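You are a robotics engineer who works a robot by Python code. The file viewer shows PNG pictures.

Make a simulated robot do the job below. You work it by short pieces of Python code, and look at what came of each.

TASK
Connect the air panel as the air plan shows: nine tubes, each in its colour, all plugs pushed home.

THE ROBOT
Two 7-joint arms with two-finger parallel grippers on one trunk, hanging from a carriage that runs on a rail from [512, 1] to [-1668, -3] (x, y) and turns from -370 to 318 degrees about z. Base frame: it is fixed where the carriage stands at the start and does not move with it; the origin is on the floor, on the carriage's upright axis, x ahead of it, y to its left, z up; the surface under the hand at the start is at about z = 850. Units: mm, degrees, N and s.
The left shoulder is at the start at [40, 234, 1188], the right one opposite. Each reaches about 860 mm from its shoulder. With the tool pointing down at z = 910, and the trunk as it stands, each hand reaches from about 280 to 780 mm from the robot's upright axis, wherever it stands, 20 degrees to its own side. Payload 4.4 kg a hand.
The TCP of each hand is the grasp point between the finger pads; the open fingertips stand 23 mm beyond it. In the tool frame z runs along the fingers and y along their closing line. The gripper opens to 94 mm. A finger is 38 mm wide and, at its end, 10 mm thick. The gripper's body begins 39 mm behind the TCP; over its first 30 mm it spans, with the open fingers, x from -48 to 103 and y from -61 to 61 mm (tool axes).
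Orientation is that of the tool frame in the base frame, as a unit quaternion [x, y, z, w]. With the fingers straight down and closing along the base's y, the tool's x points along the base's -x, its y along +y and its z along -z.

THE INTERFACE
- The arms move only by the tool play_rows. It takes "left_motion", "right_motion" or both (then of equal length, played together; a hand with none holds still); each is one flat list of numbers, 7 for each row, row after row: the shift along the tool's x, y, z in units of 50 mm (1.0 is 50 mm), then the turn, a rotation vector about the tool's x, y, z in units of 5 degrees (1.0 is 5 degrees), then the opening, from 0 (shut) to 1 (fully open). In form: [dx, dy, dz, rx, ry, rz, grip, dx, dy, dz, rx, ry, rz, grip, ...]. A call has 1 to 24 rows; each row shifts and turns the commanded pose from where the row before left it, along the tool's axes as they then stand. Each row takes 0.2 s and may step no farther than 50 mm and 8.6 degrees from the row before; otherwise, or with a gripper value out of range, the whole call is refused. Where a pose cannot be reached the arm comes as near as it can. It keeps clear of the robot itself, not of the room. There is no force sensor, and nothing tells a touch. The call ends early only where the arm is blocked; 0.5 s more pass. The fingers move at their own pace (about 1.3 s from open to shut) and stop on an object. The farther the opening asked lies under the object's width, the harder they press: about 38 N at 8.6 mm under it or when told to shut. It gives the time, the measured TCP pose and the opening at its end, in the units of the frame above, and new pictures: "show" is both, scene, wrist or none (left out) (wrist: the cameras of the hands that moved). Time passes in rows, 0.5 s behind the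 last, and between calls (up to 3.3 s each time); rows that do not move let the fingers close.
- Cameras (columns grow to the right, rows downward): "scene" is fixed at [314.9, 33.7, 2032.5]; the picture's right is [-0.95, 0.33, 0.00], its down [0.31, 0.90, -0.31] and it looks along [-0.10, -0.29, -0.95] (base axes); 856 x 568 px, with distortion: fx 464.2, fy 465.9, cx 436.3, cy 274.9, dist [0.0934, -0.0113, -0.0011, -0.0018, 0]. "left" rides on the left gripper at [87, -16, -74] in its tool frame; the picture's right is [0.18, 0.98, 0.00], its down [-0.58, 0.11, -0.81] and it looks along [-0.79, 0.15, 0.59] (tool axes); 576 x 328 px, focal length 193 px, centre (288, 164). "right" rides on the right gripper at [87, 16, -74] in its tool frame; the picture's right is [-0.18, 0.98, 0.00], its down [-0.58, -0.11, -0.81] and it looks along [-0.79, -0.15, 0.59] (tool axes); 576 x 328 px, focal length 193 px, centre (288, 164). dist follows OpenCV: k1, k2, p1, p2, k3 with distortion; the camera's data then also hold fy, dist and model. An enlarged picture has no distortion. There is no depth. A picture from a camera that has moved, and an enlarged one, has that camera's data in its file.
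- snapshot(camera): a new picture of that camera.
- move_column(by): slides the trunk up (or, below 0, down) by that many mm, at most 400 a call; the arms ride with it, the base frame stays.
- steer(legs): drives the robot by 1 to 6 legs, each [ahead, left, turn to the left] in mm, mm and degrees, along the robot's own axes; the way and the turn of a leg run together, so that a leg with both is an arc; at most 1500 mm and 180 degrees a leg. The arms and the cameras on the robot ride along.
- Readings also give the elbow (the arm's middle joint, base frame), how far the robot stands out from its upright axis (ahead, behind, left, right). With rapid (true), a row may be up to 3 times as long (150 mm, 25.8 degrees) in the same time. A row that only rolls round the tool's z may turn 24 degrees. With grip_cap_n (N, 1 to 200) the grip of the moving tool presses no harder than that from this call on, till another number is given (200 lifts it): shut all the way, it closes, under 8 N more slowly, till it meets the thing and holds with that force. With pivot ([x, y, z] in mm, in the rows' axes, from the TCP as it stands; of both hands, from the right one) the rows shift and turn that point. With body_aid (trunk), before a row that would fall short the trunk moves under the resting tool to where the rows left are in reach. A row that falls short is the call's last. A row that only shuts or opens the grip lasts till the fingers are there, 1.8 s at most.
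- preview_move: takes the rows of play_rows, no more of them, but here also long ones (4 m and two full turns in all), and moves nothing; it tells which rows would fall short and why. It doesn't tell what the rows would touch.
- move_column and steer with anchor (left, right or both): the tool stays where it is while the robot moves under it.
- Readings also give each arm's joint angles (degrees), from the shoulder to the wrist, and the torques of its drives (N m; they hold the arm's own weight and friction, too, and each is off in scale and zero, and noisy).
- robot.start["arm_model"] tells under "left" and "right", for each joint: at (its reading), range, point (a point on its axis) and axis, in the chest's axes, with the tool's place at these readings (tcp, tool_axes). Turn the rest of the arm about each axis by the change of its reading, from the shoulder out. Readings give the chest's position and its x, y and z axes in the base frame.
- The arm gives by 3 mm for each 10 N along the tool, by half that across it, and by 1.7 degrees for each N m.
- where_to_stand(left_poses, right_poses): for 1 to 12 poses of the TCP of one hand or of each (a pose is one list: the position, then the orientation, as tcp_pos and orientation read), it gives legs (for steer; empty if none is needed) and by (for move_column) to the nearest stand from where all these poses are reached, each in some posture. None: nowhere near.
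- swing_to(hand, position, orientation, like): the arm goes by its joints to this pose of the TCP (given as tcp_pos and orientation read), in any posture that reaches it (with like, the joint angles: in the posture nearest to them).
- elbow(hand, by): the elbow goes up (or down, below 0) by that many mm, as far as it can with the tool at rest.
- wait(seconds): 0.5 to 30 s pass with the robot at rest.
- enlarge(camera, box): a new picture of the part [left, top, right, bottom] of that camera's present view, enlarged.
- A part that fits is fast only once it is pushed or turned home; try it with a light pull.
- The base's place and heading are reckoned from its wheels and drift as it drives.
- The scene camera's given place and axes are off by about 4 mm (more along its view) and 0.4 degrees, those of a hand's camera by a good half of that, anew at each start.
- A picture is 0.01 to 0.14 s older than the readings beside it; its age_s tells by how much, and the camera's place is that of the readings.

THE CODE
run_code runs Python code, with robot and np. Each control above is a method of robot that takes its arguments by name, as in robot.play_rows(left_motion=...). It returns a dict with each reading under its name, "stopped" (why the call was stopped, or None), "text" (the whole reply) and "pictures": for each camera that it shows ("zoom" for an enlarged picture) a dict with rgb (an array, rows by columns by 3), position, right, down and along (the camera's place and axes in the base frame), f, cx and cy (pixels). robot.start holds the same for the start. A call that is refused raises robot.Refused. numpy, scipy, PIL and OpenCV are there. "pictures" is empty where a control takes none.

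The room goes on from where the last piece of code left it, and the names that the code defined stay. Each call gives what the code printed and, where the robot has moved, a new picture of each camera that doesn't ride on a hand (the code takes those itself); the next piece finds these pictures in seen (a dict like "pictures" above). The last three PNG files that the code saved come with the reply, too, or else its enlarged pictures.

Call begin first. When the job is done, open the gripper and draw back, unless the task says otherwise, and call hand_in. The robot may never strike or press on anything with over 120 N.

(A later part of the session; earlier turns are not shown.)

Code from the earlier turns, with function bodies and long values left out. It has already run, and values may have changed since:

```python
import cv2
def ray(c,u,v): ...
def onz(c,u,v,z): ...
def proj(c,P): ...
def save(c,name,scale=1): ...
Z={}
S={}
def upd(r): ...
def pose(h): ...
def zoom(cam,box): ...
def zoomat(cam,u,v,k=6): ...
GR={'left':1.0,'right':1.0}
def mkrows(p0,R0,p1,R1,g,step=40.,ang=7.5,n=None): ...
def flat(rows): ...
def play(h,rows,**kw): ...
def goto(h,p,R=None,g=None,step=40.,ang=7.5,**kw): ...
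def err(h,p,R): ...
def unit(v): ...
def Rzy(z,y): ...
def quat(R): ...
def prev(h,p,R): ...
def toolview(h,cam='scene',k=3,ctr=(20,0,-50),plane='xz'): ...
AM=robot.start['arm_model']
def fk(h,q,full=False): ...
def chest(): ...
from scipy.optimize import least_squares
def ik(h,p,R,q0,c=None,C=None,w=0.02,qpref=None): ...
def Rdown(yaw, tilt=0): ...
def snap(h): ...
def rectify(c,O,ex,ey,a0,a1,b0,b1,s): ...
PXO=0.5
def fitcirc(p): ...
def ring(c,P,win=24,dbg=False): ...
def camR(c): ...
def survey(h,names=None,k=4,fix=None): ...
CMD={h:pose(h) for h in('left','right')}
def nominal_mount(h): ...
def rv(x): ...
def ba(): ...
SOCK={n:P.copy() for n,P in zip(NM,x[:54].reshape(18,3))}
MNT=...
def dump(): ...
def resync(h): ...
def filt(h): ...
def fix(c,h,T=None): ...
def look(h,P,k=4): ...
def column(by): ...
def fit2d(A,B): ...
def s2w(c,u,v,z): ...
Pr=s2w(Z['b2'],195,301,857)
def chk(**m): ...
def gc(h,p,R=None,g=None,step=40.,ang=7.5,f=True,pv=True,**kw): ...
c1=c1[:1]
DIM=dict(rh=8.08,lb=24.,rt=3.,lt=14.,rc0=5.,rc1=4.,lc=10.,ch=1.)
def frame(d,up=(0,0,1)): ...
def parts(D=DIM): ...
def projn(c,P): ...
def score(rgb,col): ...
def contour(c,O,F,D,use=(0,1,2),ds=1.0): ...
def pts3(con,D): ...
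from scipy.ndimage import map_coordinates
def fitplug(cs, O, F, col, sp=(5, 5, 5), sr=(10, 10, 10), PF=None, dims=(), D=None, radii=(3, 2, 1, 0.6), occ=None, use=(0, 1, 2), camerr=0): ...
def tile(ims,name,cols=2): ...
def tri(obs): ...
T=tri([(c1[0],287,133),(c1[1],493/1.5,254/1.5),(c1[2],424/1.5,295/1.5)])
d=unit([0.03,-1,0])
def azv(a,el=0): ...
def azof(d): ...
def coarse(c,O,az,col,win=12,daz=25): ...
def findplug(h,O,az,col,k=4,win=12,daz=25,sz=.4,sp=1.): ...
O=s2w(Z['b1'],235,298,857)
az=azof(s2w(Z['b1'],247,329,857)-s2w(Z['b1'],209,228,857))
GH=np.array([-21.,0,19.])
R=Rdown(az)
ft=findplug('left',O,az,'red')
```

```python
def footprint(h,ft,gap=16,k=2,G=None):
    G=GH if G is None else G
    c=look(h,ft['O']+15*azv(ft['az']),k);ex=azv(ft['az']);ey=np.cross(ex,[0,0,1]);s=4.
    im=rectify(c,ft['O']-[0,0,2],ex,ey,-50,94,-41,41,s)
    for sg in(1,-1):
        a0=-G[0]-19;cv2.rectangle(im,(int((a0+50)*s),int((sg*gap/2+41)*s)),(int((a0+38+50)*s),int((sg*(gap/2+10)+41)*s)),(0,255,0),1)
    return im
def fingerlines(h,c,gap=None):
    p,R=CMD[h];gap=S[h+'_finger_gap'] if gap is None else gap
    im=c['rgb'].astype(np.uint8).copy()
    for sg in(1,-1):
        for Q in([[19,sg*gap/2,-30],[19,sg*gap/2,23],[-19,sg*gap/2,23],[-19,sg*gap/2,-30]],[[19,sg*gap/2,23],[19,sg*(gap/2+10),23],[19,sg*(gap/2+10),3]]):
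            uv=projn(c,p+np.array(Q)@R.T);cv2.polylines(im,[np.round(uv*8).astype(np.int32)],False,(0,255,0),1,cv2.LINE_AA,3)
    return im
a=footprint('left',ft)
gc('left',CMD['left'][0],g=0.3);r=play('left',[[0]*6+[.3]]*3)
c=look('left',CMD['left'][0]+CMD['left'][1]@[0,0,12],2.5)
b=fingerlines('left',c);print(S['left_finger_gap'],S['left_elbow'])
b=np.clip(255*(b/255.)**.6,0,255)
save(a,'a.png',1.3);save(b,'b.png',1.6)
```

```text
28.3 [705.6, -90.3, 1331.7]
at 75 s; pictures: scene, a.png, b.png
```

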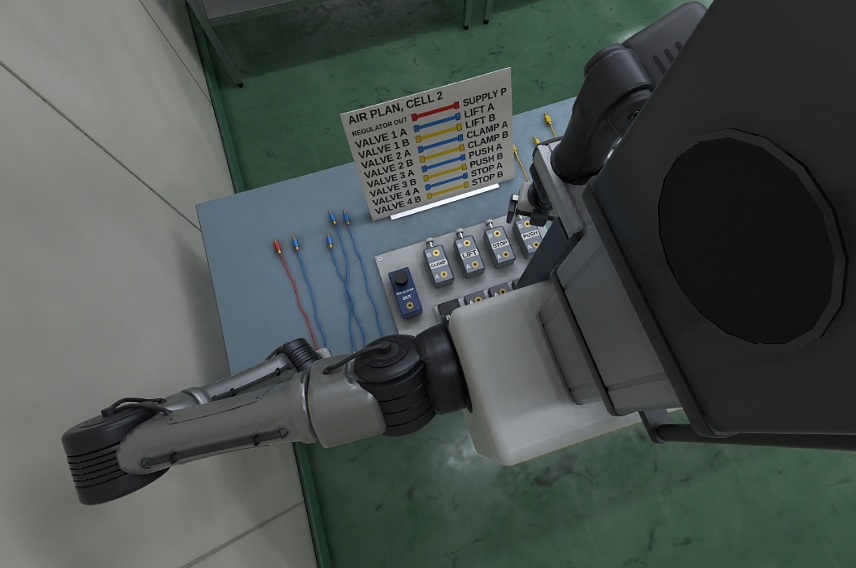

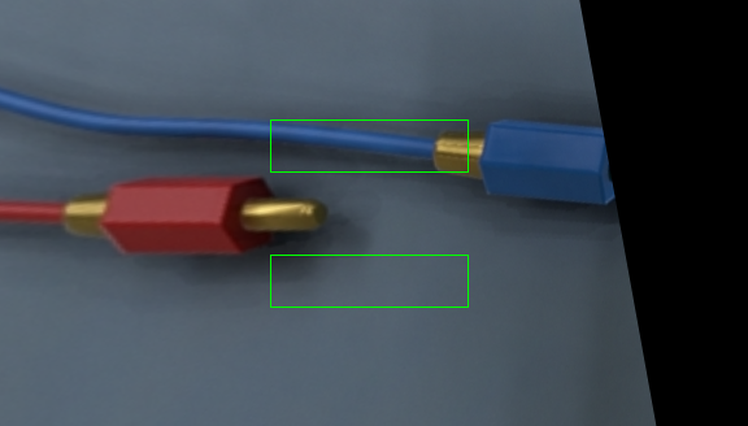

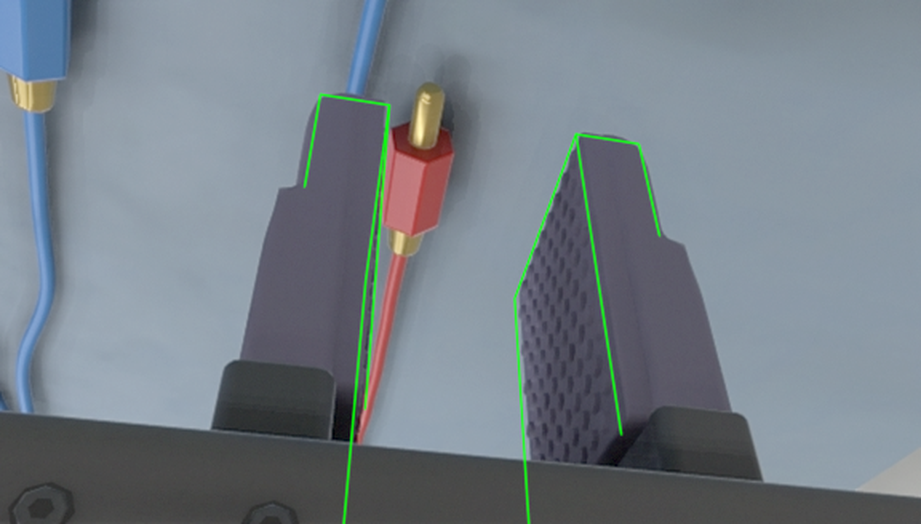

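```python
def turn(h,p,yaw0,yaw1,g=None):
    # vertical tool: go to p while yawing the stated way round
    p0,R0=CMD[h];n=max(1,int(np.ceil(abs(yaw1-yaw0)/100)))
    for i in range(1,n+1): gc(h,p0+(np.array(p)-p0)*i/n,Rdown(yaw0+(yaw1-yaw0)*i/n),g=g)
O=np.array([554.16,-555.7,857]);az=-84.3;R=Rdown(az)
gc('left',CMD['left'][0]+[0,0,50],g=1)
turn('left',O-R@GH+[0,0,70],95.5,az);print(S['left_joint angles'])
gc('left',O-R@GH+[0,0,35],R)
ft=findplug('left',O,az,'red');tile([ft['ims'][0],footprint('left',ft)],'a.png')
print(S['left_joint angles'])
```

```text
[66.3, 47.3, -99.6, 58.0, 90.6, -58.9, -161.5]
plug [ 553.9  -557.63  857.17] az -84.0 el 0.4 v 0.78 [(109, 109)] med 0.037
[64.2, 43.9, -101.6, 51.9, 93.6, -55.5, -164.5]
at 83 s; pictures: scene, a.png
```

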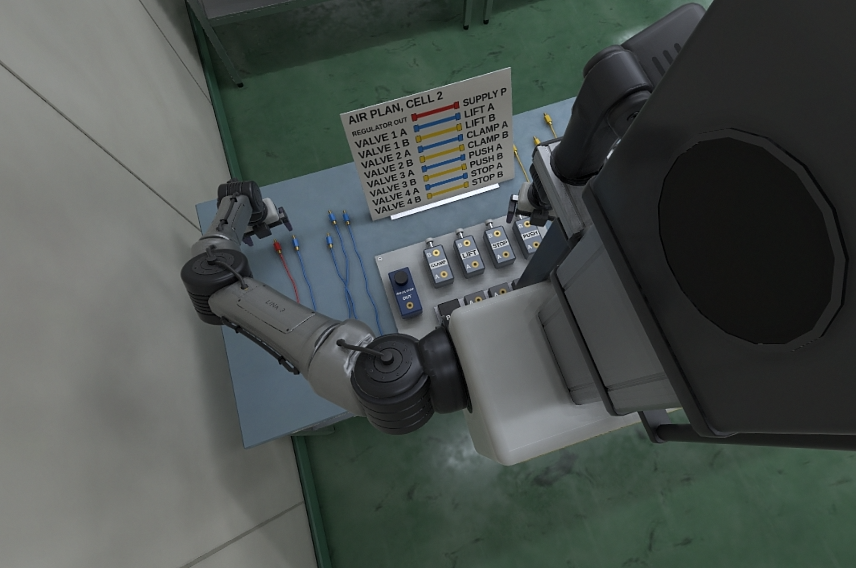

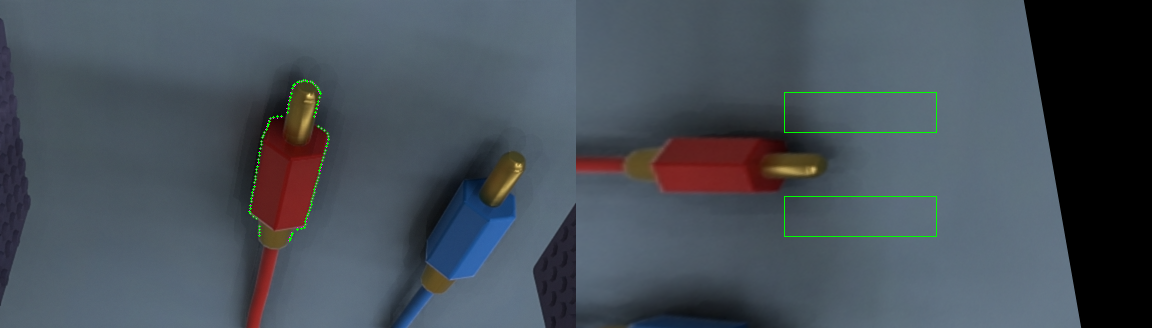

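```python
def grip(h,g,n=4,**kw):
    GR[h]=g;r=play(h,[[0]*6+[g]]*n,**kw);return S[h+'_finger_gap']
def intool(h,O,d=None):
    p,R=CMD[h];return R.T@(O-p) if d is None else (R.T@(O-p),R.T@d)
O=ft['O'];az=ft['az'];R=Rdown(az)
gc('left',O-R@GH+[0,0,12],R,g=.45);grip('left',.45,2)
ft=findplug('left',O,az,'red',k=5,sz=3,win=5,daz=6);print(intool('left',ft['O'],ft['F'][:,2]),ft['sd'],err('left',*CMD['left']))
save(ft['ims'][0],'a.png',1.3)
```

```text
plug [ 554.01 -557.55  856.71] az -83.6 el -0.2 v 0.75 [(105, 105)] med 0.058
(array([-21.01,  -0.13,  31.62]), array([ 1.  , -0.01,  0.  ])) [0.56 0.09 0.54 0.14 0.47 0.6 ] (array([0.04, 0.07, 1.07]), array([ 0.08, -0.2 , -0.11]))
at 85 s; pictures: scene, a.png
```

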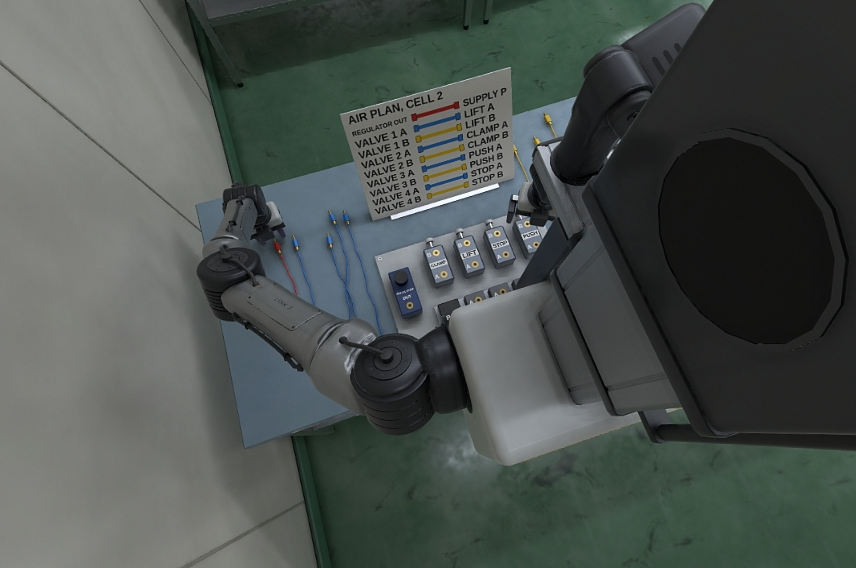

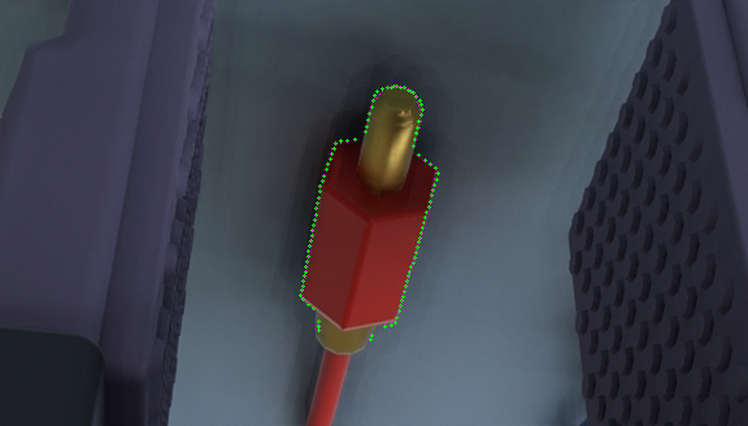

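```python
GH=np.array([-21.,0,18.5])
O=ft['O'];az=ft['az'];R=Rdown(az)
grip('left',.2,3)
gc('left',O-R@GH,R,step=8)
print(grip('left',0,6))
gc('left',CMD['left'][0]+[0,0,30],step=10);print(S['left_finger_gap'])
a=look('left',CMD['left'][0]+CMD['left'][1]@GH,4)
gc('left',CMD['left'][0]+[0,0,90],step=20);print(S['left_finger_gap'])
# observer: right hand looking toward +x
for P,R in (([230,-400,1060],Rdown(200,10)),):
    gc('right',P,R)
b=snap('right');c=look('right',CMD['left'][0]+[0,70,-50],3.5)
tile([a,b,c],'a.png');print(S['right_joint angles'])
```

```text
4.8
4.8
4.8
[57.9, 2.0, -81.9, 92.8, 62.2, -88.7, -24.2]
at 94 s; pictures: scene, a.png
```

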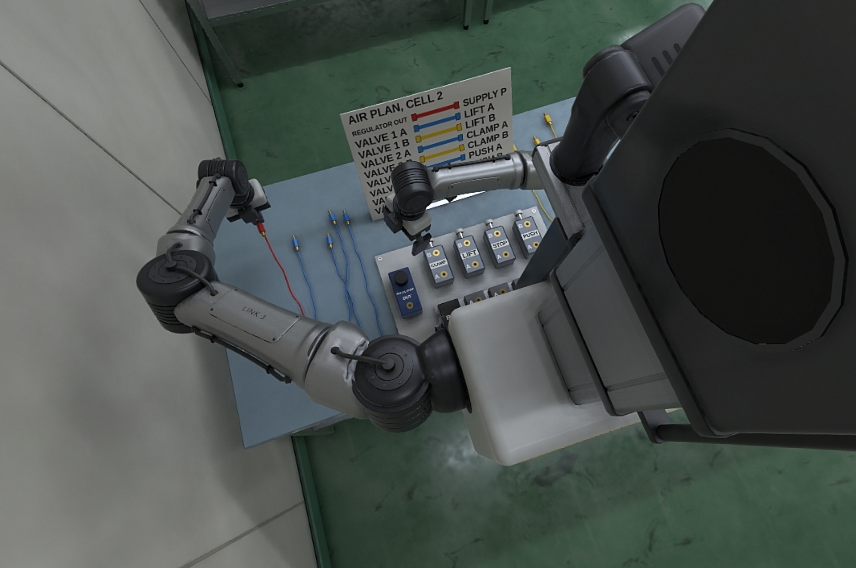

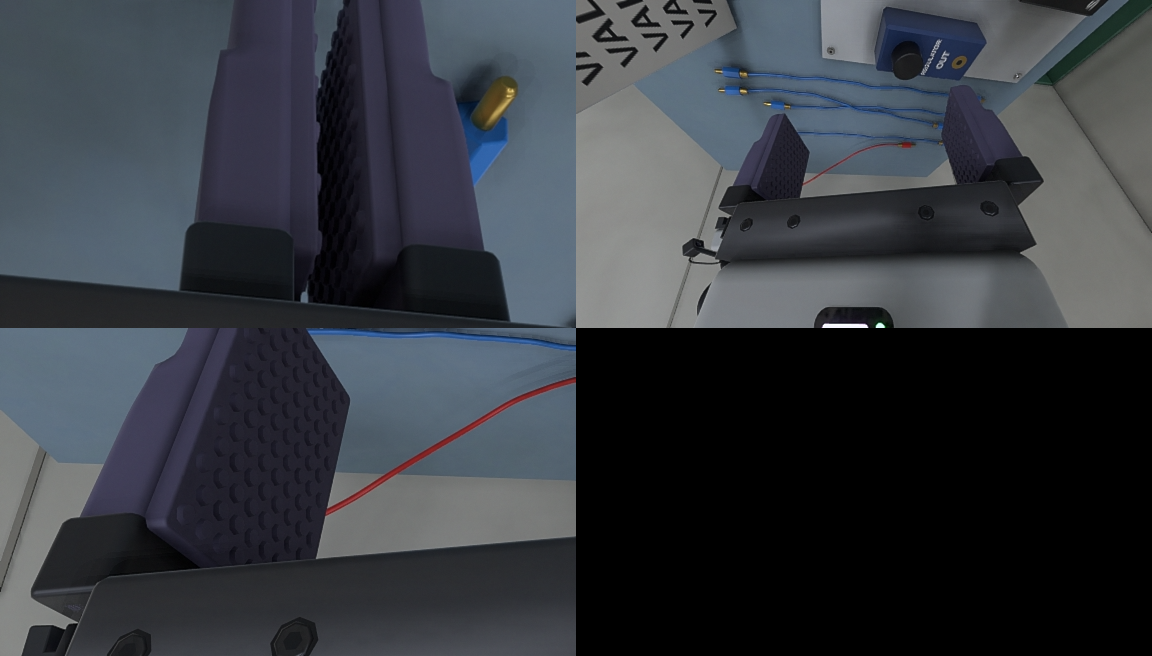

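```python
TH=10.;dI=np.array([np.sin(np.radians(TH)),0,np.cos(np.radians(TH))])
GI=np.array([-3.,0,0]);GI[2]=23+(3.0+(19-GI[0])*dI[0])/dI[2];print(GI)
def RI_for(d,up):
    # inserter orientation: plug direction d, camera side toward 'up'
    d=unit(d);u=unit(np.array(up,float)-d*(np.array(up,float)@d));B=np.column_stack([u,np.cross(d,u),d])
    return B@rv([0,-TH,0])
def RH_for(d,roll):
    d=unit(d);z=np.array([0,0,-1.]);z=unit(z-d*(z@d));z=rv(d*roll)@z
    return np.column_stack([d,np.cross(z,d),z])
print(RI_for([0,0,-1],[1,0,0])@dI)
def margin(h,q): rg=np.array(AM[h]['range']);return np.min(np.minimum(q-rg[:,0],rg[:,1]-q))
Ph=np.array([470,-410,1010.])
for psi in(-20,-40,-60):
  for el in(-20,-40):
    d=azv(psi,el);RI=RI_for(d,[0,0,1])
    q,e,eb=ik('right',Ph-RI@GI,RI,[60,0,-100,70,60,-50,-100]);print(psi,el,'I',q.round(0),round(e,1),eb.round(0))
    for roll in(0,30,-30):
        RH=RH_for(d,roll);q,e,eb=ik('left',Ph-RH@GH,RH,[65,50,-110,100,70,-60,-70]);print('     H',roll,q.round(0),round(e,1),eb.round(0),(Ph-RH@(GH+[0,0,162])).round(0))
```

```text
[-3.    0.   29.93]
[ 0.  0. -1.]
-20 -20 I [  60.  -17. -105.   69.   15.  -25. -122.] 0.0 [   4. -336. 1206.]
     H 0 [  69.   71. -100.  101.   99.  -59.  -87.] 0.0 [ 682. -185. 1330.] [ 547. -438. 1172.]
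     H 30 [  71.   57. -102.   85.  105.  -89.  -89.] 0.0 [ 633. -263. 1309.] [ 508. -520. 1150.]
     H -30 [  64.   81. -104.  110.   91.  -22.  -85.] 0.0 [ 703. -124. 1344.] [ 570. -350. 1150.]
-20 -40 I [  55.  -21.  -90.   64.   42.  -48. -160.] 4.9 [  30. -314. 1193.]
     H 0 [  58.   69.  -91.   88.  123.  -65. -108.] 0.0 [ 675. -187. 1304.] [ 594. -455. 1135.]
     H 30 [  64.   55.  -95.   73.  117.  -95. -107.] 0.0 [ 624. -262. 1280.] [ 549. -535. 1116.]
     H -30 [  44.   79.  -83.   99.  140.  -32. -125.] 0.0 [ 699. -122. 1317.] [ 610. -365. 1116.]
-40 -20 I [  56.  -21. -106.   69.    1.  -47. -101.] 0.0 [  28. -316. 1194.]
     H 0 [  70.   67.  -99.   97.   99.  -67. -105.] 0.0 [ 670. -208. 1325.] [ 532. -462. 1172.]
     H 30 [  74.   53. -106.   86.   97.  -93. -101.] 0.0 [ 617. -284. 1312.] [ 468. -526. 1150.]
     H -30 [  58.   78.  -94.  103.  113.  -36. -122.] 0.0 [ 697. -140. 1330.] [ 584. -388. 1150.]
-40 -40 I [  51.  -21.  -90.   69.   23.  -56. -133.] 17.7 [  30. -302. 1176.]
     H 0 [  61.   63.  -91.   83.  118.  -79. -120.] 0.0 [ 655. -221. 1293.] [ 571. -495. 1135.]
     H 30 [  67.   50.  -99.   73.  109. -102. -119.] 0.0 [ 601. -290. 1281.] [ 501. -554. 1116.]
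     H -30 [  47.   73.  -82.   90.  136.  -53. -134.] 0.0 [ 687. -153. 1298.] [ 617. -416. 1116.]
-60 -20 I [  39.  -21.  -90.   70.  -17.  -60. -107.] 24.2 [  30. -251. 1126.]
     H 0 [  71.   64. -100.   96.   97.  -73. -121.] 0.0 [ 658. -229. 1321.] [ 511. -481. 1172.]
     H 30 [  77.   50. -111.   90.   89.  -94. -112.] 0.0 [ 604. -301. 1320.] [ 428. -519. 1150.]
     H -30 [  57.   73.  -89.   96.  118.  -51. -141.] 0.0 [ 687. -165. 1314.] [ 585. -428. 1150.]
-60 -40 I [  48.  -21.  -90.   71.   12.  -65. -114.] 40.3 [  30. -291. 1164.]
     H 0 [  64.   57.  -94.   79.  112.  -88. -132.] 0.0 [ 634. -253. 1288.] [ 536. -524. 1135.]
     H 30 [  71.   46. -105.   76.  100. -104. -129.] 0.0 [ 582. -311. 1289.] [ 450. -556. 1116.]
     H -30 [  51.   66.  -82.   82.  130.  -71. -143.] 0.0 [ 667. -190. 1280.] [ 606. -466. 1116.]
at 94 s; pictures: none, as the robot has not moved
```

```python
for Ph in ([450,-380,1000.],[430,-400,1000.],[400,-380,1010.],[200,-330,1060.],[50,-330,1060.],[-150,-350,1030.]):
 for psi,el in((0,-15),(-15,-20),(-30,-20),(-45,-20)):
    d=azv(psi,el);RI=RI_for(d,[0,0,1])
    q,e,eb=ik('right',Ph-RI@GI,RI,[60,0,-100,70,60,-50,-100])
    RH=RH_for(d,-10);q2,e2,eb=ik('left',Ph-RH@GH,RH,[65,50,-110,100,70,-60,-70]);print(Ph,psi,el,'I',q.round(0),round(e,1),'H',q2.round(0),round(e2,1))
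```

```text
[450, -380, 1000.0] 0 -15 I [  65.  -14. -114.   69.   26.   -1. -134.] 0.0 H [  66.   79. -104.  118.   70.  -42.  -44.] 0.0
[450, -380, 1000.0] -15 -20 I [  59.  -13. -106.   75.   15.  -24. -125.] 0.0 H [  67.   77. -104.  112.   89.  -42.  -74.] 0.0
[450, -380, 1000.0] -30 -20 I [  56.  -15. -107.   77.    1.  -41. -106.] 0.0 H [  67.   75. -102.  108.   95.  -48.  -92.] 0.0
[450, -380, 1000.0] -45 -20 I [  58.  -21. -112.   76.   -1.  -57.  -91.] 0.0 H [  67.   72. -100.  105.   98.  -55. -108.] 0.0
[430, -400, 1000.0] 0 -15 I [  67.  -12. -115.   69.   27.    1. -133.] 0.0 H [  66.   75. -103.  116.   69.  -44.  -41.] 0.0
[430, -400, 1000.0] -15 -20 I [  60.  -10. -106.   76.   17.  -22. -127.] 0.0 H [  67.   74. -103.  110.   88.  -43.  -71.] 0.0
[430, -400, 1000.0] -30 -20 I [  57.  -12. -105.   79.    2.  -39. -108.] 0.0 H [  67.   71. -101.  107.   94.  -49.  -89.] 0.0
[430, -400, 1000.0] -45 -20 I [  59.  -17. -111.   78.   -2.  -56.  -91.] 0.0 H [  67.   68.  -99.  103.   98.  -56. -105.] 0.0
[400, -380, 1010.0] 0 -15 I [  65.   -5. -112.   80.   24.   -5. -135.] 0.0 H [  65.   74. -102.  123.   63.  -47.  -33.] 0.0
[400, -380, 1010.0] -15 -20 I [  59.   -5. -105.   86.   13.  -27. -126.] 0.0 H [  67.   74. -103.  117.   81.  -43.  -61.] 0.0
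[400, -380, 1010.0] -30 -20 I [  57.   -7. -106.   89.    0.  -44. -108.] 0.0 H [  68.   71. -102.  113.   89.  -49.  -81.] 0.0
[400, -380, 1010.0] -45 -20 I [  59.  -13. -111.   88.   -3.  -61.  -91.] 0.0 H [  68.   68. -101.  110.   94.  -55.  -97.] 0.0
[200, -330, 1060.0] 0 -15 I [  67.   28. -110.  119.   20.  -12. -140.] 0.0 H [ 58.  48. -90. 138.  47. -76.   4.] 0.0
[200, -330, 1060.0] -15 -20 I [  59.   27. -103.  125.   10.  -35. -129.] 0.0 H [ 61.  51. -93. 135.  56. -63. -16.] 0.0
[200, -330, 1060.0] -30 -20 I [  55.   24. -103.  128.   -4.  -54. -115.] 0.0 H [ 67.  50. -97. 131.  65. -60. -34.] 0.0
[200, -330, 1060.0] -45 -20 I [  56.   18. -108.  129.  -11.  -73. -100.] 0.0 H [  71.   48. -100.  127.   75.  -59.  -53.] 0.0
[50, -330, 1060.0] 0 -15 I [  78.   49. -124.  125.   16.    5. -142.] 0.0 H [ 55.  21. -88. 126.  45. -88.  13.] 0.0
[50, -330, 1060.0] -15 -20 I [  62.   53. -107.  133.   15.  -18. -141.] 0.0 H [ 58.  25. -89. 125.  51. -75.  -3.] 0.0
[50, -330, 1060.0] -30 -20 I [  48.   53.  -97.  138.   -2.  -35. -126.] 0.0 H [ 64.  25. -93. 121.  60. -68. -20.] 0.0
[50, -330, 1060.0] -45 -20 I [  46.   48. -100.  141.  -16.  -55. -110.] 0.0 H [ 68.  23. -97. 117.  70. -64. -38.] 0.0
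[-150, -350, 1030.0] 0 -15 I [  84.   69. -133.  109.   -6.   38. -131.] 0.0 H [ 56.  -9. -91.  90.  44. -82.  11.] 0.0
[-150, -350, 1030.0] -15 -20 I [  84.   74. -134.  118.   -1.   20. -131.] 0.0 H [ 58.  -6. -91.  90.  51. -71.  -5.] 0.0
[-150, -350, 1030.0] -30 -20 I [  55.   80. -104.  124.   16.    5. -146.] 0.0 H [ 62.  -6. -94.  87.  61. -66. -22.] 0.0
[-150, -350, 1030.0] -45 -20 I [ 19.  80. -70. 130. -32. -13. -96.] 0.1 H [ 65.  -8. -96.  82.  72. -63. -42.] 0.0
at 94 s; pictures: none, as the robot has not moved
```

```python
Ph=np.array([440,-390,1000.]);d=azv(-25,-20);RI=RI_for(d,[0,0,1]);RH=RH_for(d,-10)
gc('right',[240,-340,1090],Rdown(280,15))
gc('right',Ph-RI@(GI+[-45,0,75]),RI,g=.6);print(S['right_joint angles'],S['right_elbow'])
gc('left',Ph-RH@GH,RH,step=25,ang=5);print(S['left_joint angles'],S['left_finger_gap'])
a=snap('right');b=look('right',Ph,4)
sz=zoomat('scene',330,290,3)
tile([a,b],'a.png');save(sz,'b.png')
```

```text
[64.3, -6.2, -103.0, 96.9, 10.4, -46.1, -113.4] [-64.3, -366.3, 1222.0]
[66.7, 74.1, -102.1, 108.7, 93.2, -46.1, -85.5] 4.8
at 103 s; pictures: scene, a.png, b.png
```

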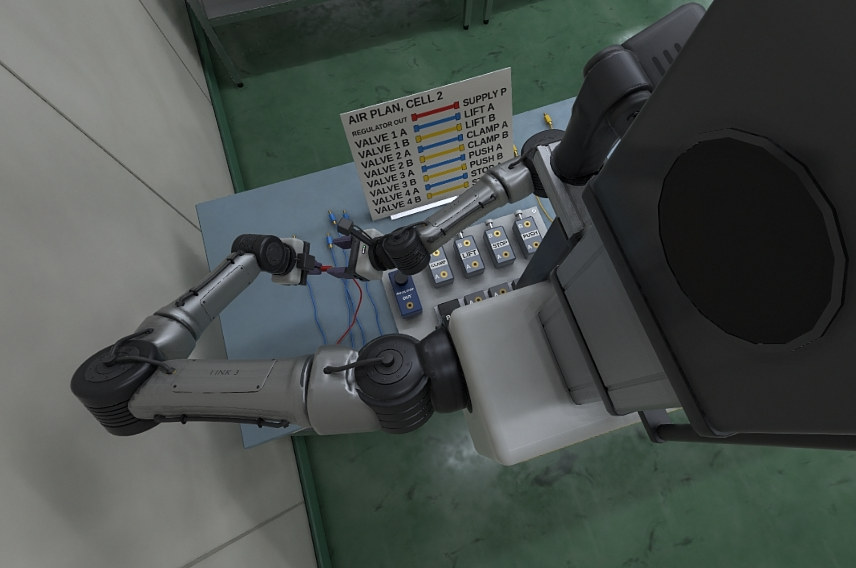

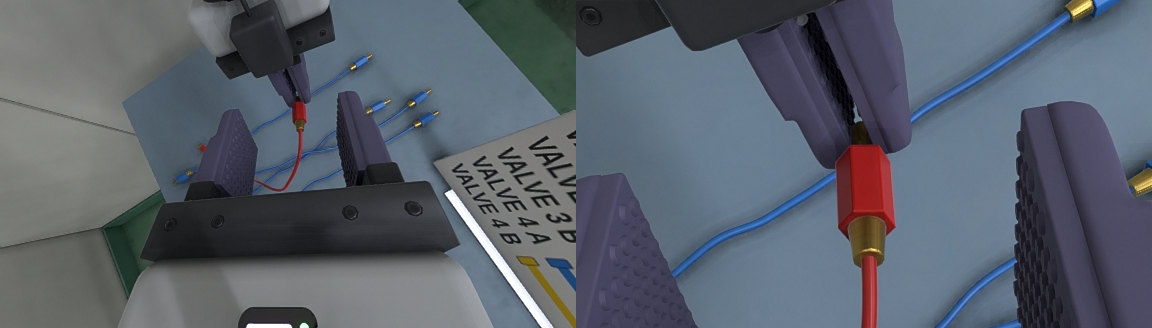

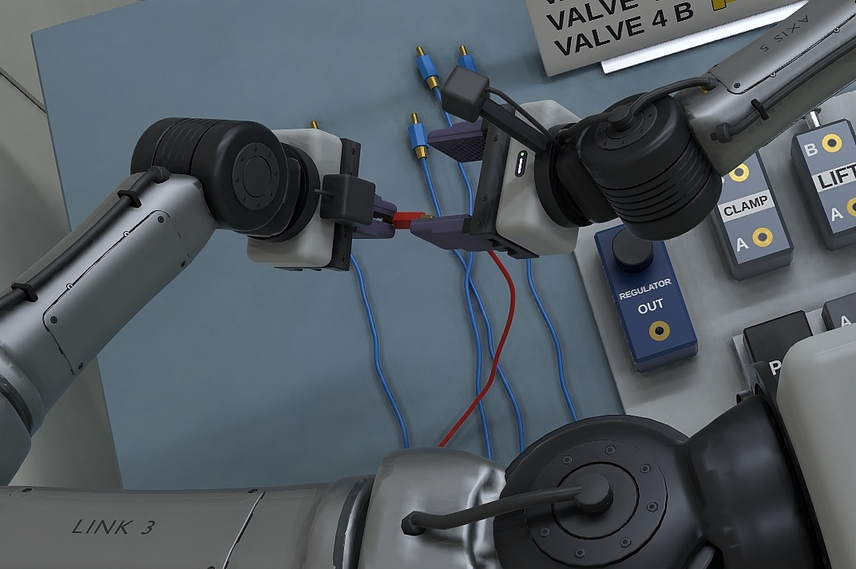

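```python
def fit_held(h,hh,col,O=None,d=None,k=5,sp=2.,sr=4.,radii=(3,2,1,.6),others=()):
    # plug held by its tip in hand hh, seen by hand h
    p,R=CMD[hh]
    if O is None: O=p+R@GH
    if d is None: d=R[:,0]
    c=look(h,O-14*d,k);best=None
    for roll in(0,20,40):
        F=frame(d,-R[:,2]);ft=fitplug([c]+list(others),O,rv(F[:,2]*roll)@F,col,sp=(sp,sp,sp),sr=(sr,sr,15),PF=F,radii=radii,use=(1,2),camerr=.7 if others else 0)
        ft['q']=ft['med']+.3*(1-ft['n'][0][0]/ft['n'][0][1])
        if best is None or ft['q']<best['q']: best=ft
    best['c']=c
    print('in holder',*intool(hh,best['O'],best['F'][:,2]),'in taker',*intool(h,best['O'],best['F'][:,2]),best['n'],'med %.3f'%best['med'],'sd',best['sd'])
    return best
f1=fit_held('right','left','red')
O=f1['O'];d=f1['F'][:,2];RI=RI_for(d,[0,0,1])
gc('right',O-RI@(GI+[-30,0,15]),RI,g=.5,step=20)
f2=fit_held('right','left','red',O,d)
tile([f1['ims'][0],f2['ims'][0],snap('right'),snap('left')],'a.png')
```

```text
in holder [-19.73  -0.21  18.4 ] [ 1.    0.02 -0.03] in taker [-47.56  -0.17 106.4 ] [0.21 0.02 0.98] [(81, 81)] med 0.037 sd [0.41 0.11 0.46 0.32 0.82 0.98]
in holder [-20.71  -1.23  19.81] [ 1.    0.02 -0.02] in taker [-34.61  -0.68  44.03] [ 0.16 -0.    0.99] [(85, 85)] med 0.037 sd [0.3  0.09 0.24 0.33 0.92 0.97]
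at 105 s; pictures: scene, a.png
```

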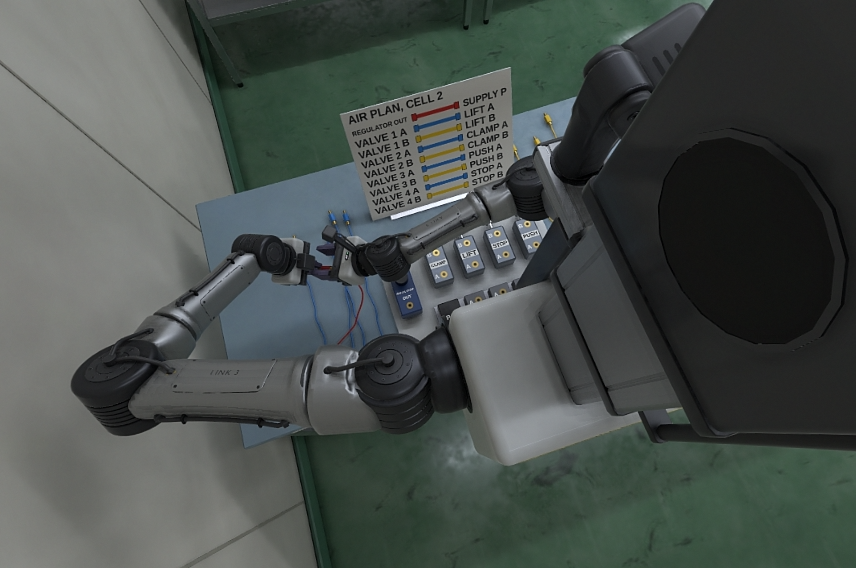

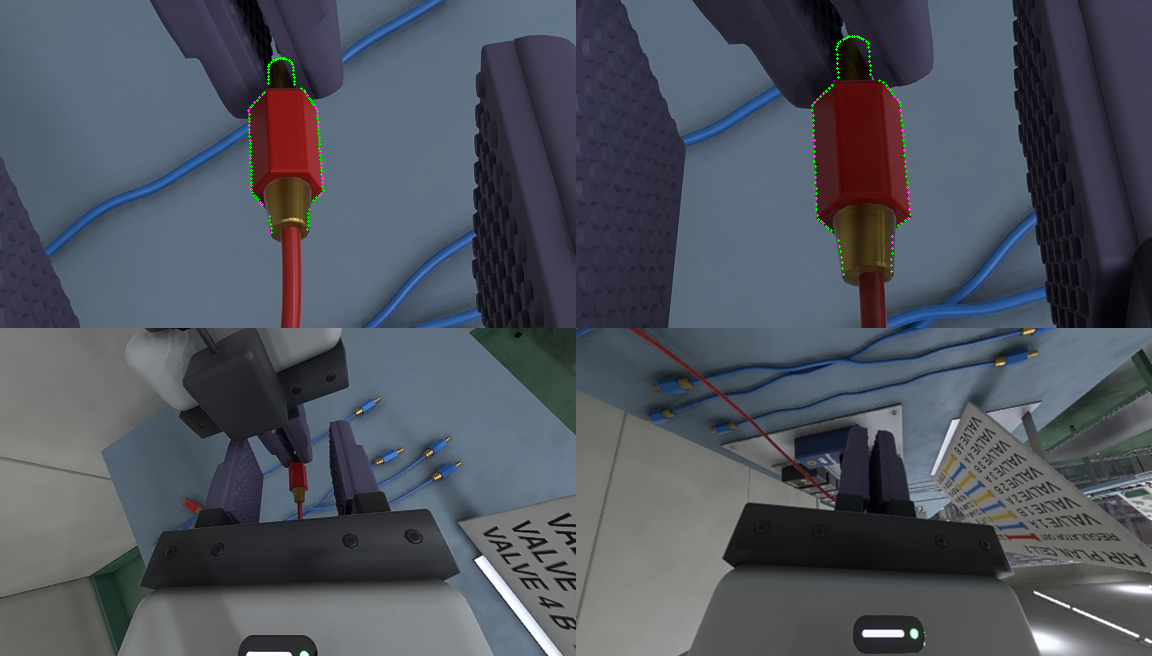

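```python
O=f2['O'];d=unit(f2['F'][:,2]+d);RI=RI_for(d,[0,0,1])
gc('right',O-RI@(GI+[-25,0,2]),RI,g=.42,step=10)
gc('right',O-RI@(GI+[0,0,1]),RI,step=8)
f3=fit_held('right','left','red',O,d)
tile([f3['ims'][0],snap('right')],'a.png');save(zoomat('scene',330,275,6),'b.png')
```

```text
in holder [-19.61  -0.46  21.52] [ 1.    0.03 -0.05] in taker [-4.39  1.14 32.07] [0.2  0.   0.98] [(83, 85)] med 0.050 sd [0.25 0.09 0.24 0.21 0.95 1.25]
at 107 s; pictures: scene, a.png, b.png
```

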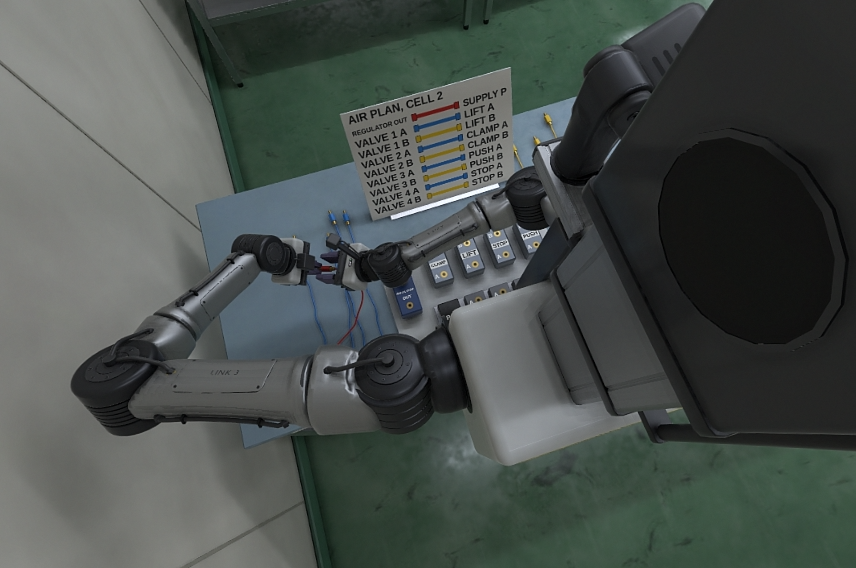

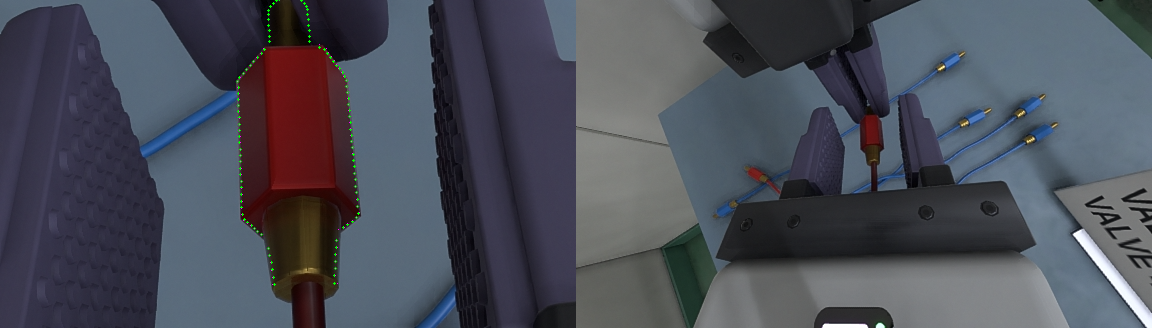

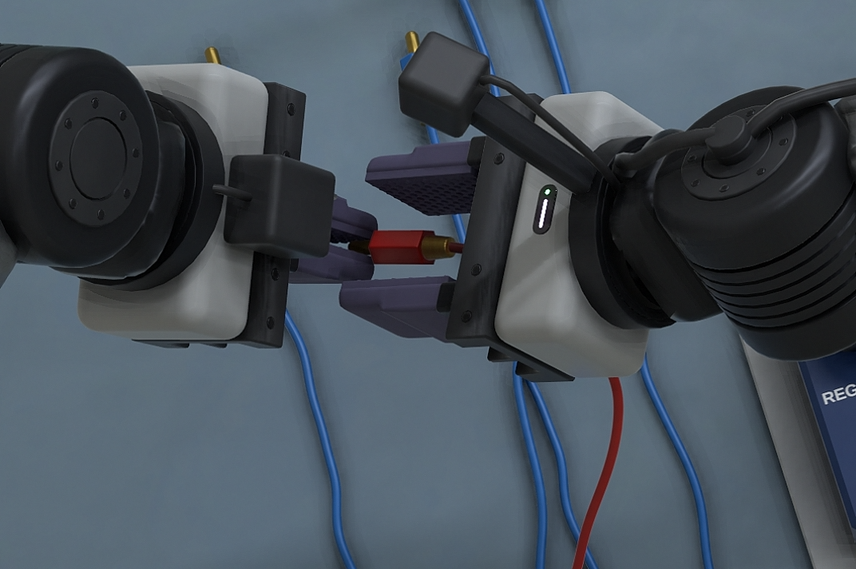

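```python
def rel(h,dt,**kw):
    p,R=CMD[h];return gc(h,p+R@np.array(dt,float),R,**kw)
rel('right',intool('right',f3['O'])-GI,g=.24,step=3);grip('right',.24,2)
print(grip('right',0,6))
print(grip('left',.25,4),S['right_finger_gap'])
rel('left',[40,0,-15],step=15);rel('left',[30,0,-30])
def finger_occ(h,gap=None,m=.6):
    p,R=CMD[h];gap=S[h+'_finger_gap'] if gap is None else gap
    def occ(c,W):
        a=R.T@(c['position']-p);B=(W-p)@R;o=np.zeros(len(W),bool)
        for t in np.linspace(0,.8,120):
            Q=B+(a-B)*t
            o|=(abs(Q[:,0])<19+m)&(Q[:,2]<23+m)&(Q[:,2]>-40)&(abs(Q[:,1])>gap/2-m)&(abs(Q[:,1])<gap/2+np.where(Q[:,2]>2,12,17))
            o|=(Q[:,0]<27)&(Q[:,0]>-48)&(Q[:,2]<-36)&(Q[:,2]>-100)&(abs(Q[:,1])<55)
        return o
    return occ
PLG={}
def fit_grip(h,col,G=None,d=None,k=6,others=(),sp=1.5,sr=3.):
    p,R=CMD[h];G=GI if G is None else G;d=dI if d is None else d
    O=p+R@G;c=look(h,O-4*(R@d),k);best=None
    for roll in(0,20,40):
        F=frame(R@d,R[:,0]);ft=fitplug([c]+list(others),O,rv(F[:,2]*roll)@F,col,sp=(sp,.5,sp),sr=(.7,sr,15),PF=F,radii=(2,1,.6),occ=finger_occ(h),camerr=.7 if others else 0)
        ft['q']=ft['med']-.002*sum(n[0] for n in ft['n'])
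        if best is None or ft['q']<best['q']: best=ft
    best['c']=c;g,dd=intool(h,best['O'],best['F'][:,2]);PLG[h]=(g,dd)
    print('grip',g,dd,'theta %.1f'%np.degrees(np.arctan2(dd[0],dd[2])),best['n'],'med %.3f'%best['med'],'sd',best['sd'])
    return best
f4=fit_grip('right','red');print(S['right_finger_gap'])
tile([f4['ims'][0],snap('right'),snap('left'),look('left',f4['O'],5)],'a.png')
```

```text
13.7
23.6 13.7
grip [-2.41 -0.65 31.46] [0.18 0.01 0.98] theta 10.6 [(40, 115)] med 0.076 sd [0.93 0.15 0.87 0.35 0.47 1.5 ]
13.7
at 114 s; pictures: scene, a.png
```

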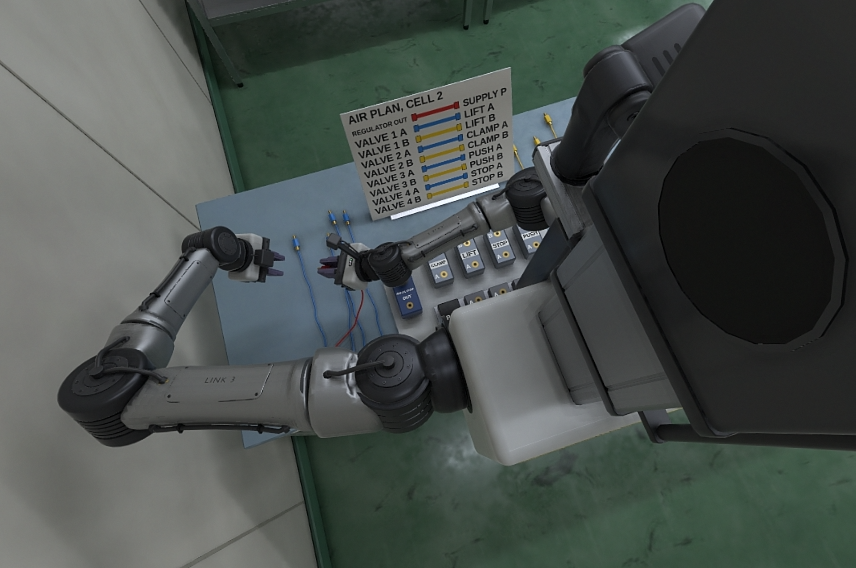

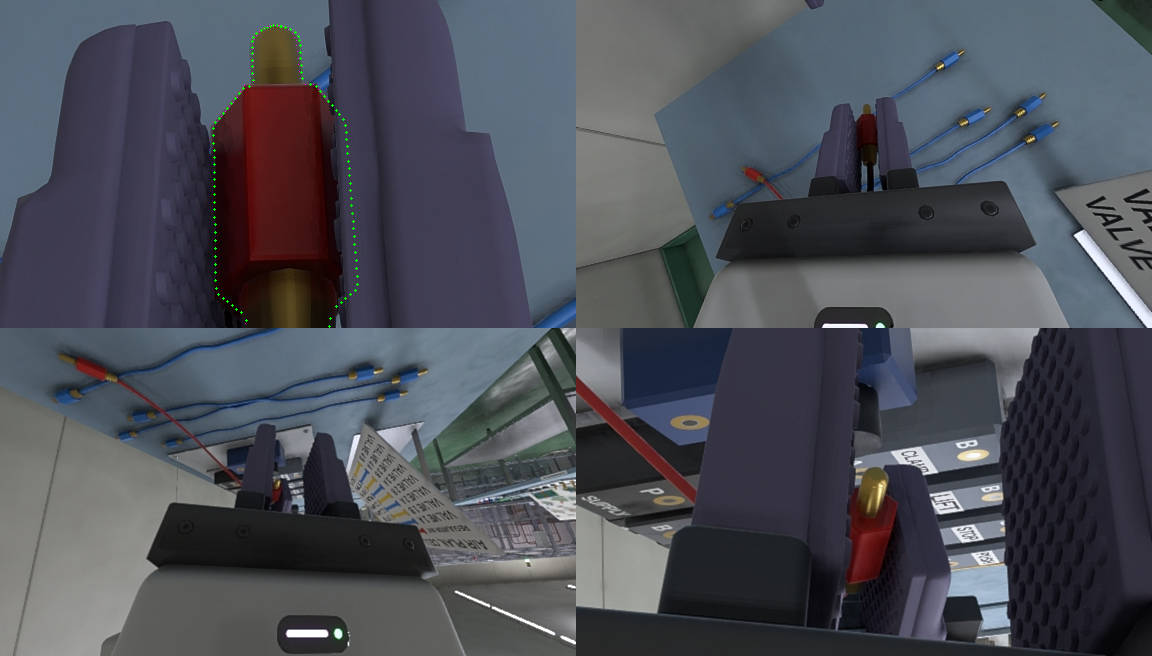

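```python
c=fix(snap('left'),'left')
a=onz(c,74,32,857);b=onz(c,106,46,859);print(a,b,azof(a-b))
O2=a;az2=azof(a-b);R=Rdown(az2)
gc('left',O2-R@GH+[0,0,120],R,g=1);gc('left',O2-R@GH+[0,0,50],R)
ft=findplug('left',O2,az2,'red',sz=2,sp=10,win=15);print(ft['sd'],S['left_joint angles'],S['left_elbow'])
tile([ft['ims'][0],footprint('left',ft),snap('left')],'a.png')
```

```text
[ 535.27 -208.67  857.  ] [ 514.73 -222.55  859.  ] 34.05769319698119
plug [ 531.45 -204.03  856.87] az 30.6 el -0.6 v 0.78 [(110, 110)] med 0.033
[0.63 0.09 0.45 0.11 0.52 0.62] [50.8, 86.9, -115.3, 121.0, 41.1, -40.6, 2.8] [711.7, -77.3, 1348.4]
at 117 s; pictures: scene, a.png
```

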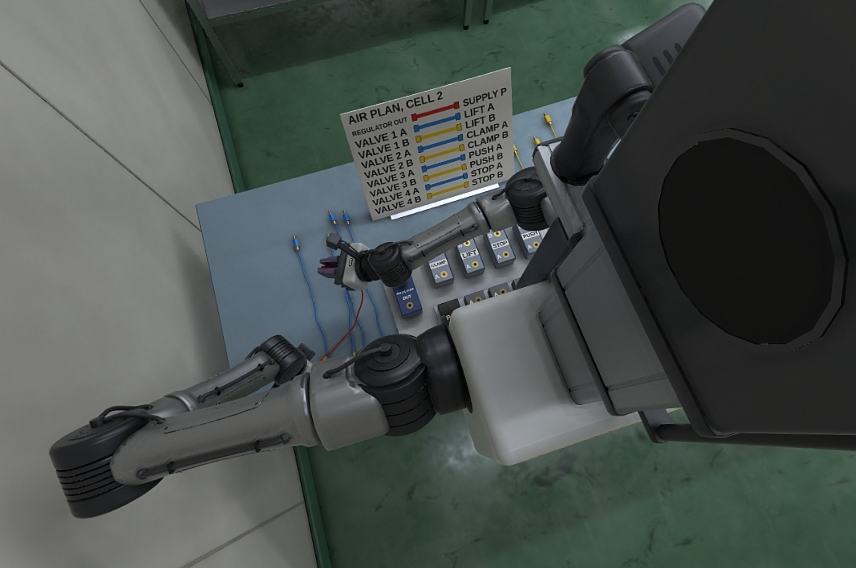

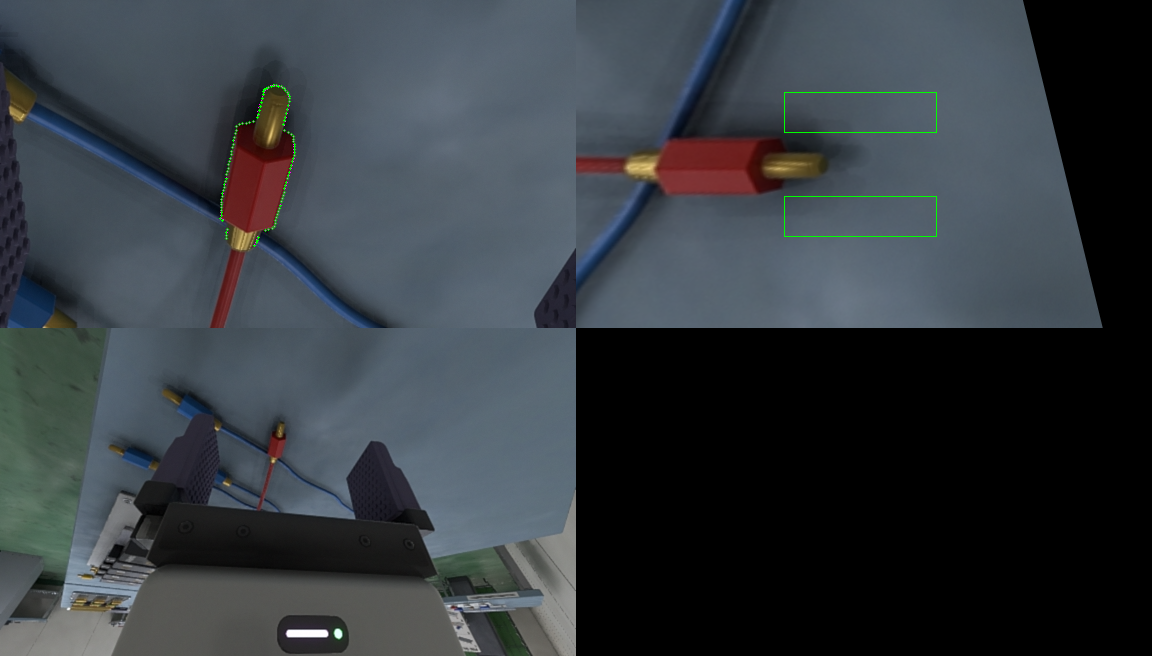

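```python
def pick(h,ft,col,gap=18,sz=2.5):
    O=ft['O'];az=ft['az'];R=Rdown(az)
    gc(h,O-R@GH+[0,0,13],R,g=.42,step=20);grip(h,.42,2)
    ft=findplug(h,O,az,col,k=5,sz=sz,sp=6,win=5,daz=6)
    O=ft['O'].copy();az=ft['az'];R=Rdown(az)
    print('  in tool',intool(h,O))
    grip(h,gap/94,3)
    gc(h,O-R@GH,R,step=8)
    g=grip(h,0,6);print('  gap',g)
    gc(h,CMD[h][0]+[0,0,25],step=10)
    return ft
def g2(T,step=30.,ang=6.,f=True):
    # both hands together; T={hand:(p,R)}
    n=max(len(mkrows(*CMD[h],np.array(p,float),R,0,step,ang)) for h,(p,R) in T.items())
    chk(**{h:mkrows(*CMD[h],np.array(p,float),R,GR[h],n=min(n,12)) for h,(p,R) in T.items()})
    rows={h:mkrows(*CMD[h],np.array(p,float),R,GR[h],n=n) for h,(p,R) in T.items()}
    for i in range(0,n,24):
        r=upd(robot.play_rows(**{h+'_motion':flat(rows[h][i:i+24]) for h in T}))
        if r.get('stopped'): break
    bad=False
    for h,(p,R) in T.items():
        CMD[h]=(np.array(p,float),R);e=err(h,p,R)
        if r.get('stopped') or np.linalg.norm(e[0])>8 or np.linalg.norm(e[1])>2.5: print('!!',h,e);resync(h);bad=True
        elif f: filt(h)
    if bad: raise RuntimeError('move fell short')
def Ipose(O,yaw,h='right',el=-90):
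    g,dd=PLG.get(h,(GI,dI));th=np.degrees(np.arctan2(dd[0],dd[2]))
    R=Rdown(yaw,th+(90+el));return np.array(O,float)-R@g,R
def Hpose(O,az,el=0,roll=0):
    R=RH_for(azv(az,el),roll);return np.array(O,float)-R@GH,R
ft=pick('left',ft,'red');save(ft['ims'][0],'a.png')
column(80)
print(Ipose([0,0,0],-25,el=-20)[1]@PLG['right'][1],azv(-25,-20))
g2({'right':Ipose([340,-350,1030],285),'left':Hpose([500,-260,1010],15)})
print(S['left_joint angles'],S['right_joint angles'],S['left_finger_gap'],S['right_finger_gap'])
```

```text
plug [ 529.9  -204.5   856.21] az 30.7 el -1.2 v 0.74 [(107, 107)] med 0.043
  in tool [-22.6   -0.32  32.13]
  gap 4.6
[-0.85  0.39 -0.34] [ 0.85 -0.4  -0.34]
[62.0, 82.2, -117.1, 122.6, 49.4, -49.2, -17.2] [57.3, -22.0, -94.6, 58.0, 69.8, -85.3, -113.5] 4.6 13.7
at 129 s; pictures: scene, a.png
```

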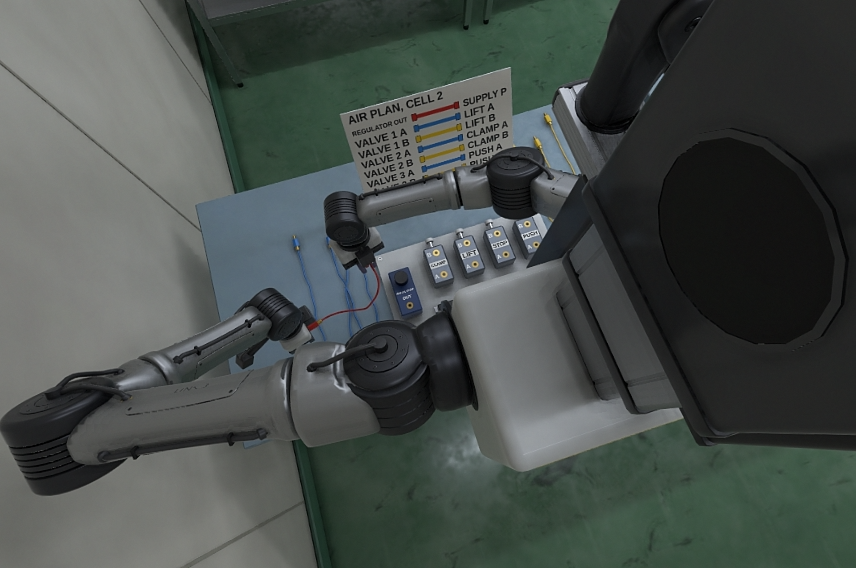

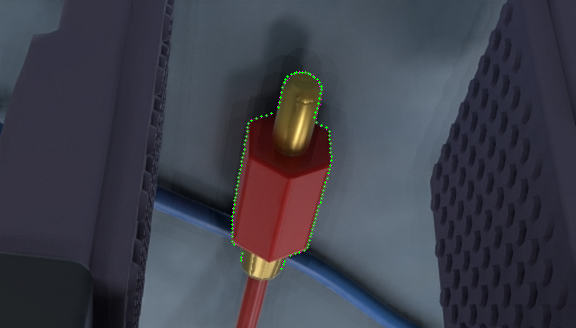

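```python
def Ipose(O,yaw,h='right',el=-90):
    g,dd=PLG.get(h,(GI,dI));th=np.degrees(np.arctan2(dd[0],dd[2]))
    R=Rdown(yaw,th-(90+el));return np.array(O,float)-R@g,R
DONE=set()
def locate(h,k=3,maxn=7,excl=()):
    # PnP on free sockets -> true tool pose
    c=fix(dict(f=193.2,cx=288.,cy=164.),h);obs=[];occ=finger_occ(h,m=0);cand=[]
    for n,P in SOCK.items():
        if n in DONE or n in excl or (P-c['position'])@c['along']<30: continue
        u,v=proj(c,P)
        if not(10<u<566 and 8<v<200): continue
        if occ(c,P+np.array([[8,0,0],[-8,0,0],[0,8,0],[0,-8,0.]])).any(): continue
        cand.append((np.linalg.norm(P-c['position']),n))
    for _,n in sorted(cand):
        z=look(h,SOCK[n],k if _<170 else 5);g=ring(z,SOCK[n],win=16)
        if g is None or g[2]>0.25 or not(7.7<g[1]<8.8): continue
        q=camR(z).T@(g[0]-z['position']);obs.append((n,q[:2]/q[2],g[0]-SOCK[n],g[1]))
        if len(obs)>=maxn: break
    p,R=CMD[h];t,Rm=MNT[h]
    def f(x):
        Rt=rv(x[3:])@R;pc=p+x[:3]+Rt@t;Rc=Rt@Rm;res=[]
        for n,o,_,_ in obs:
            q=Rc.T@(SOCK[n]-pc);res+=list((q[:2]/q[2]-o)/0.0005)
        return np.r_[res,x[:3]/3,x[3:]/.5]
    s=least_squares(f,np.zeros(6),loss='soft_l1');x=s.x
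    sd=np.sqrt(np.diag(np.linalg.inv(s.jac.T@s.jac)))
    print('locate',[o[0] for o in obs],'dp',x[:3],'dr',x[3:],'sd',sd[:3],'res %.2f'%(np.abs(s.fun[:2*len(obs)]).max() if obs else -1))
    return p+x[:3],rv(x[3:])@R
g2({'right':Ipose(SOCK['SUP']+[20,-30,110],240),'left':Hpose([400,-270,1010],-5)})
g2({'right':Ipose(SOCK['SUP']+[0,0,45],215),'left':Hpose([385,-270,1000],-10)})
print(S['left_joint angles'],S['right_joint angles'],S['left_finger_gap'],S['right_finger_gap'])
T=locate('right')
f5=fit_grip('right','red')
tile([f5['ims'][0],snap('right'),snap('left'),look('left',f5['O'],6)],'a.png')
```

```text
[62.8, 64.8, -118.9, 126.5, 42.5, -58.8, -19.8] [34.1, 12.9, -94.9, 106.1, 38.4, -80.8, -30.5] 4.6 13.7
locate ['SUP', 'REG'] dp [0.9  0.41 0.47] dr [ 0.05  0.03 -0.07] sd [0.51 0.87 1.15] res 0.02
grip [-1.95 -0.53 31.22] [ 0.19 -0.    0.98] theta 11.2 [(41, 115)] med 0.055 sd [0.82 0.11 0.77 0.23 0.46 1.37]
at 132 s; pictures: scene, a.png
```

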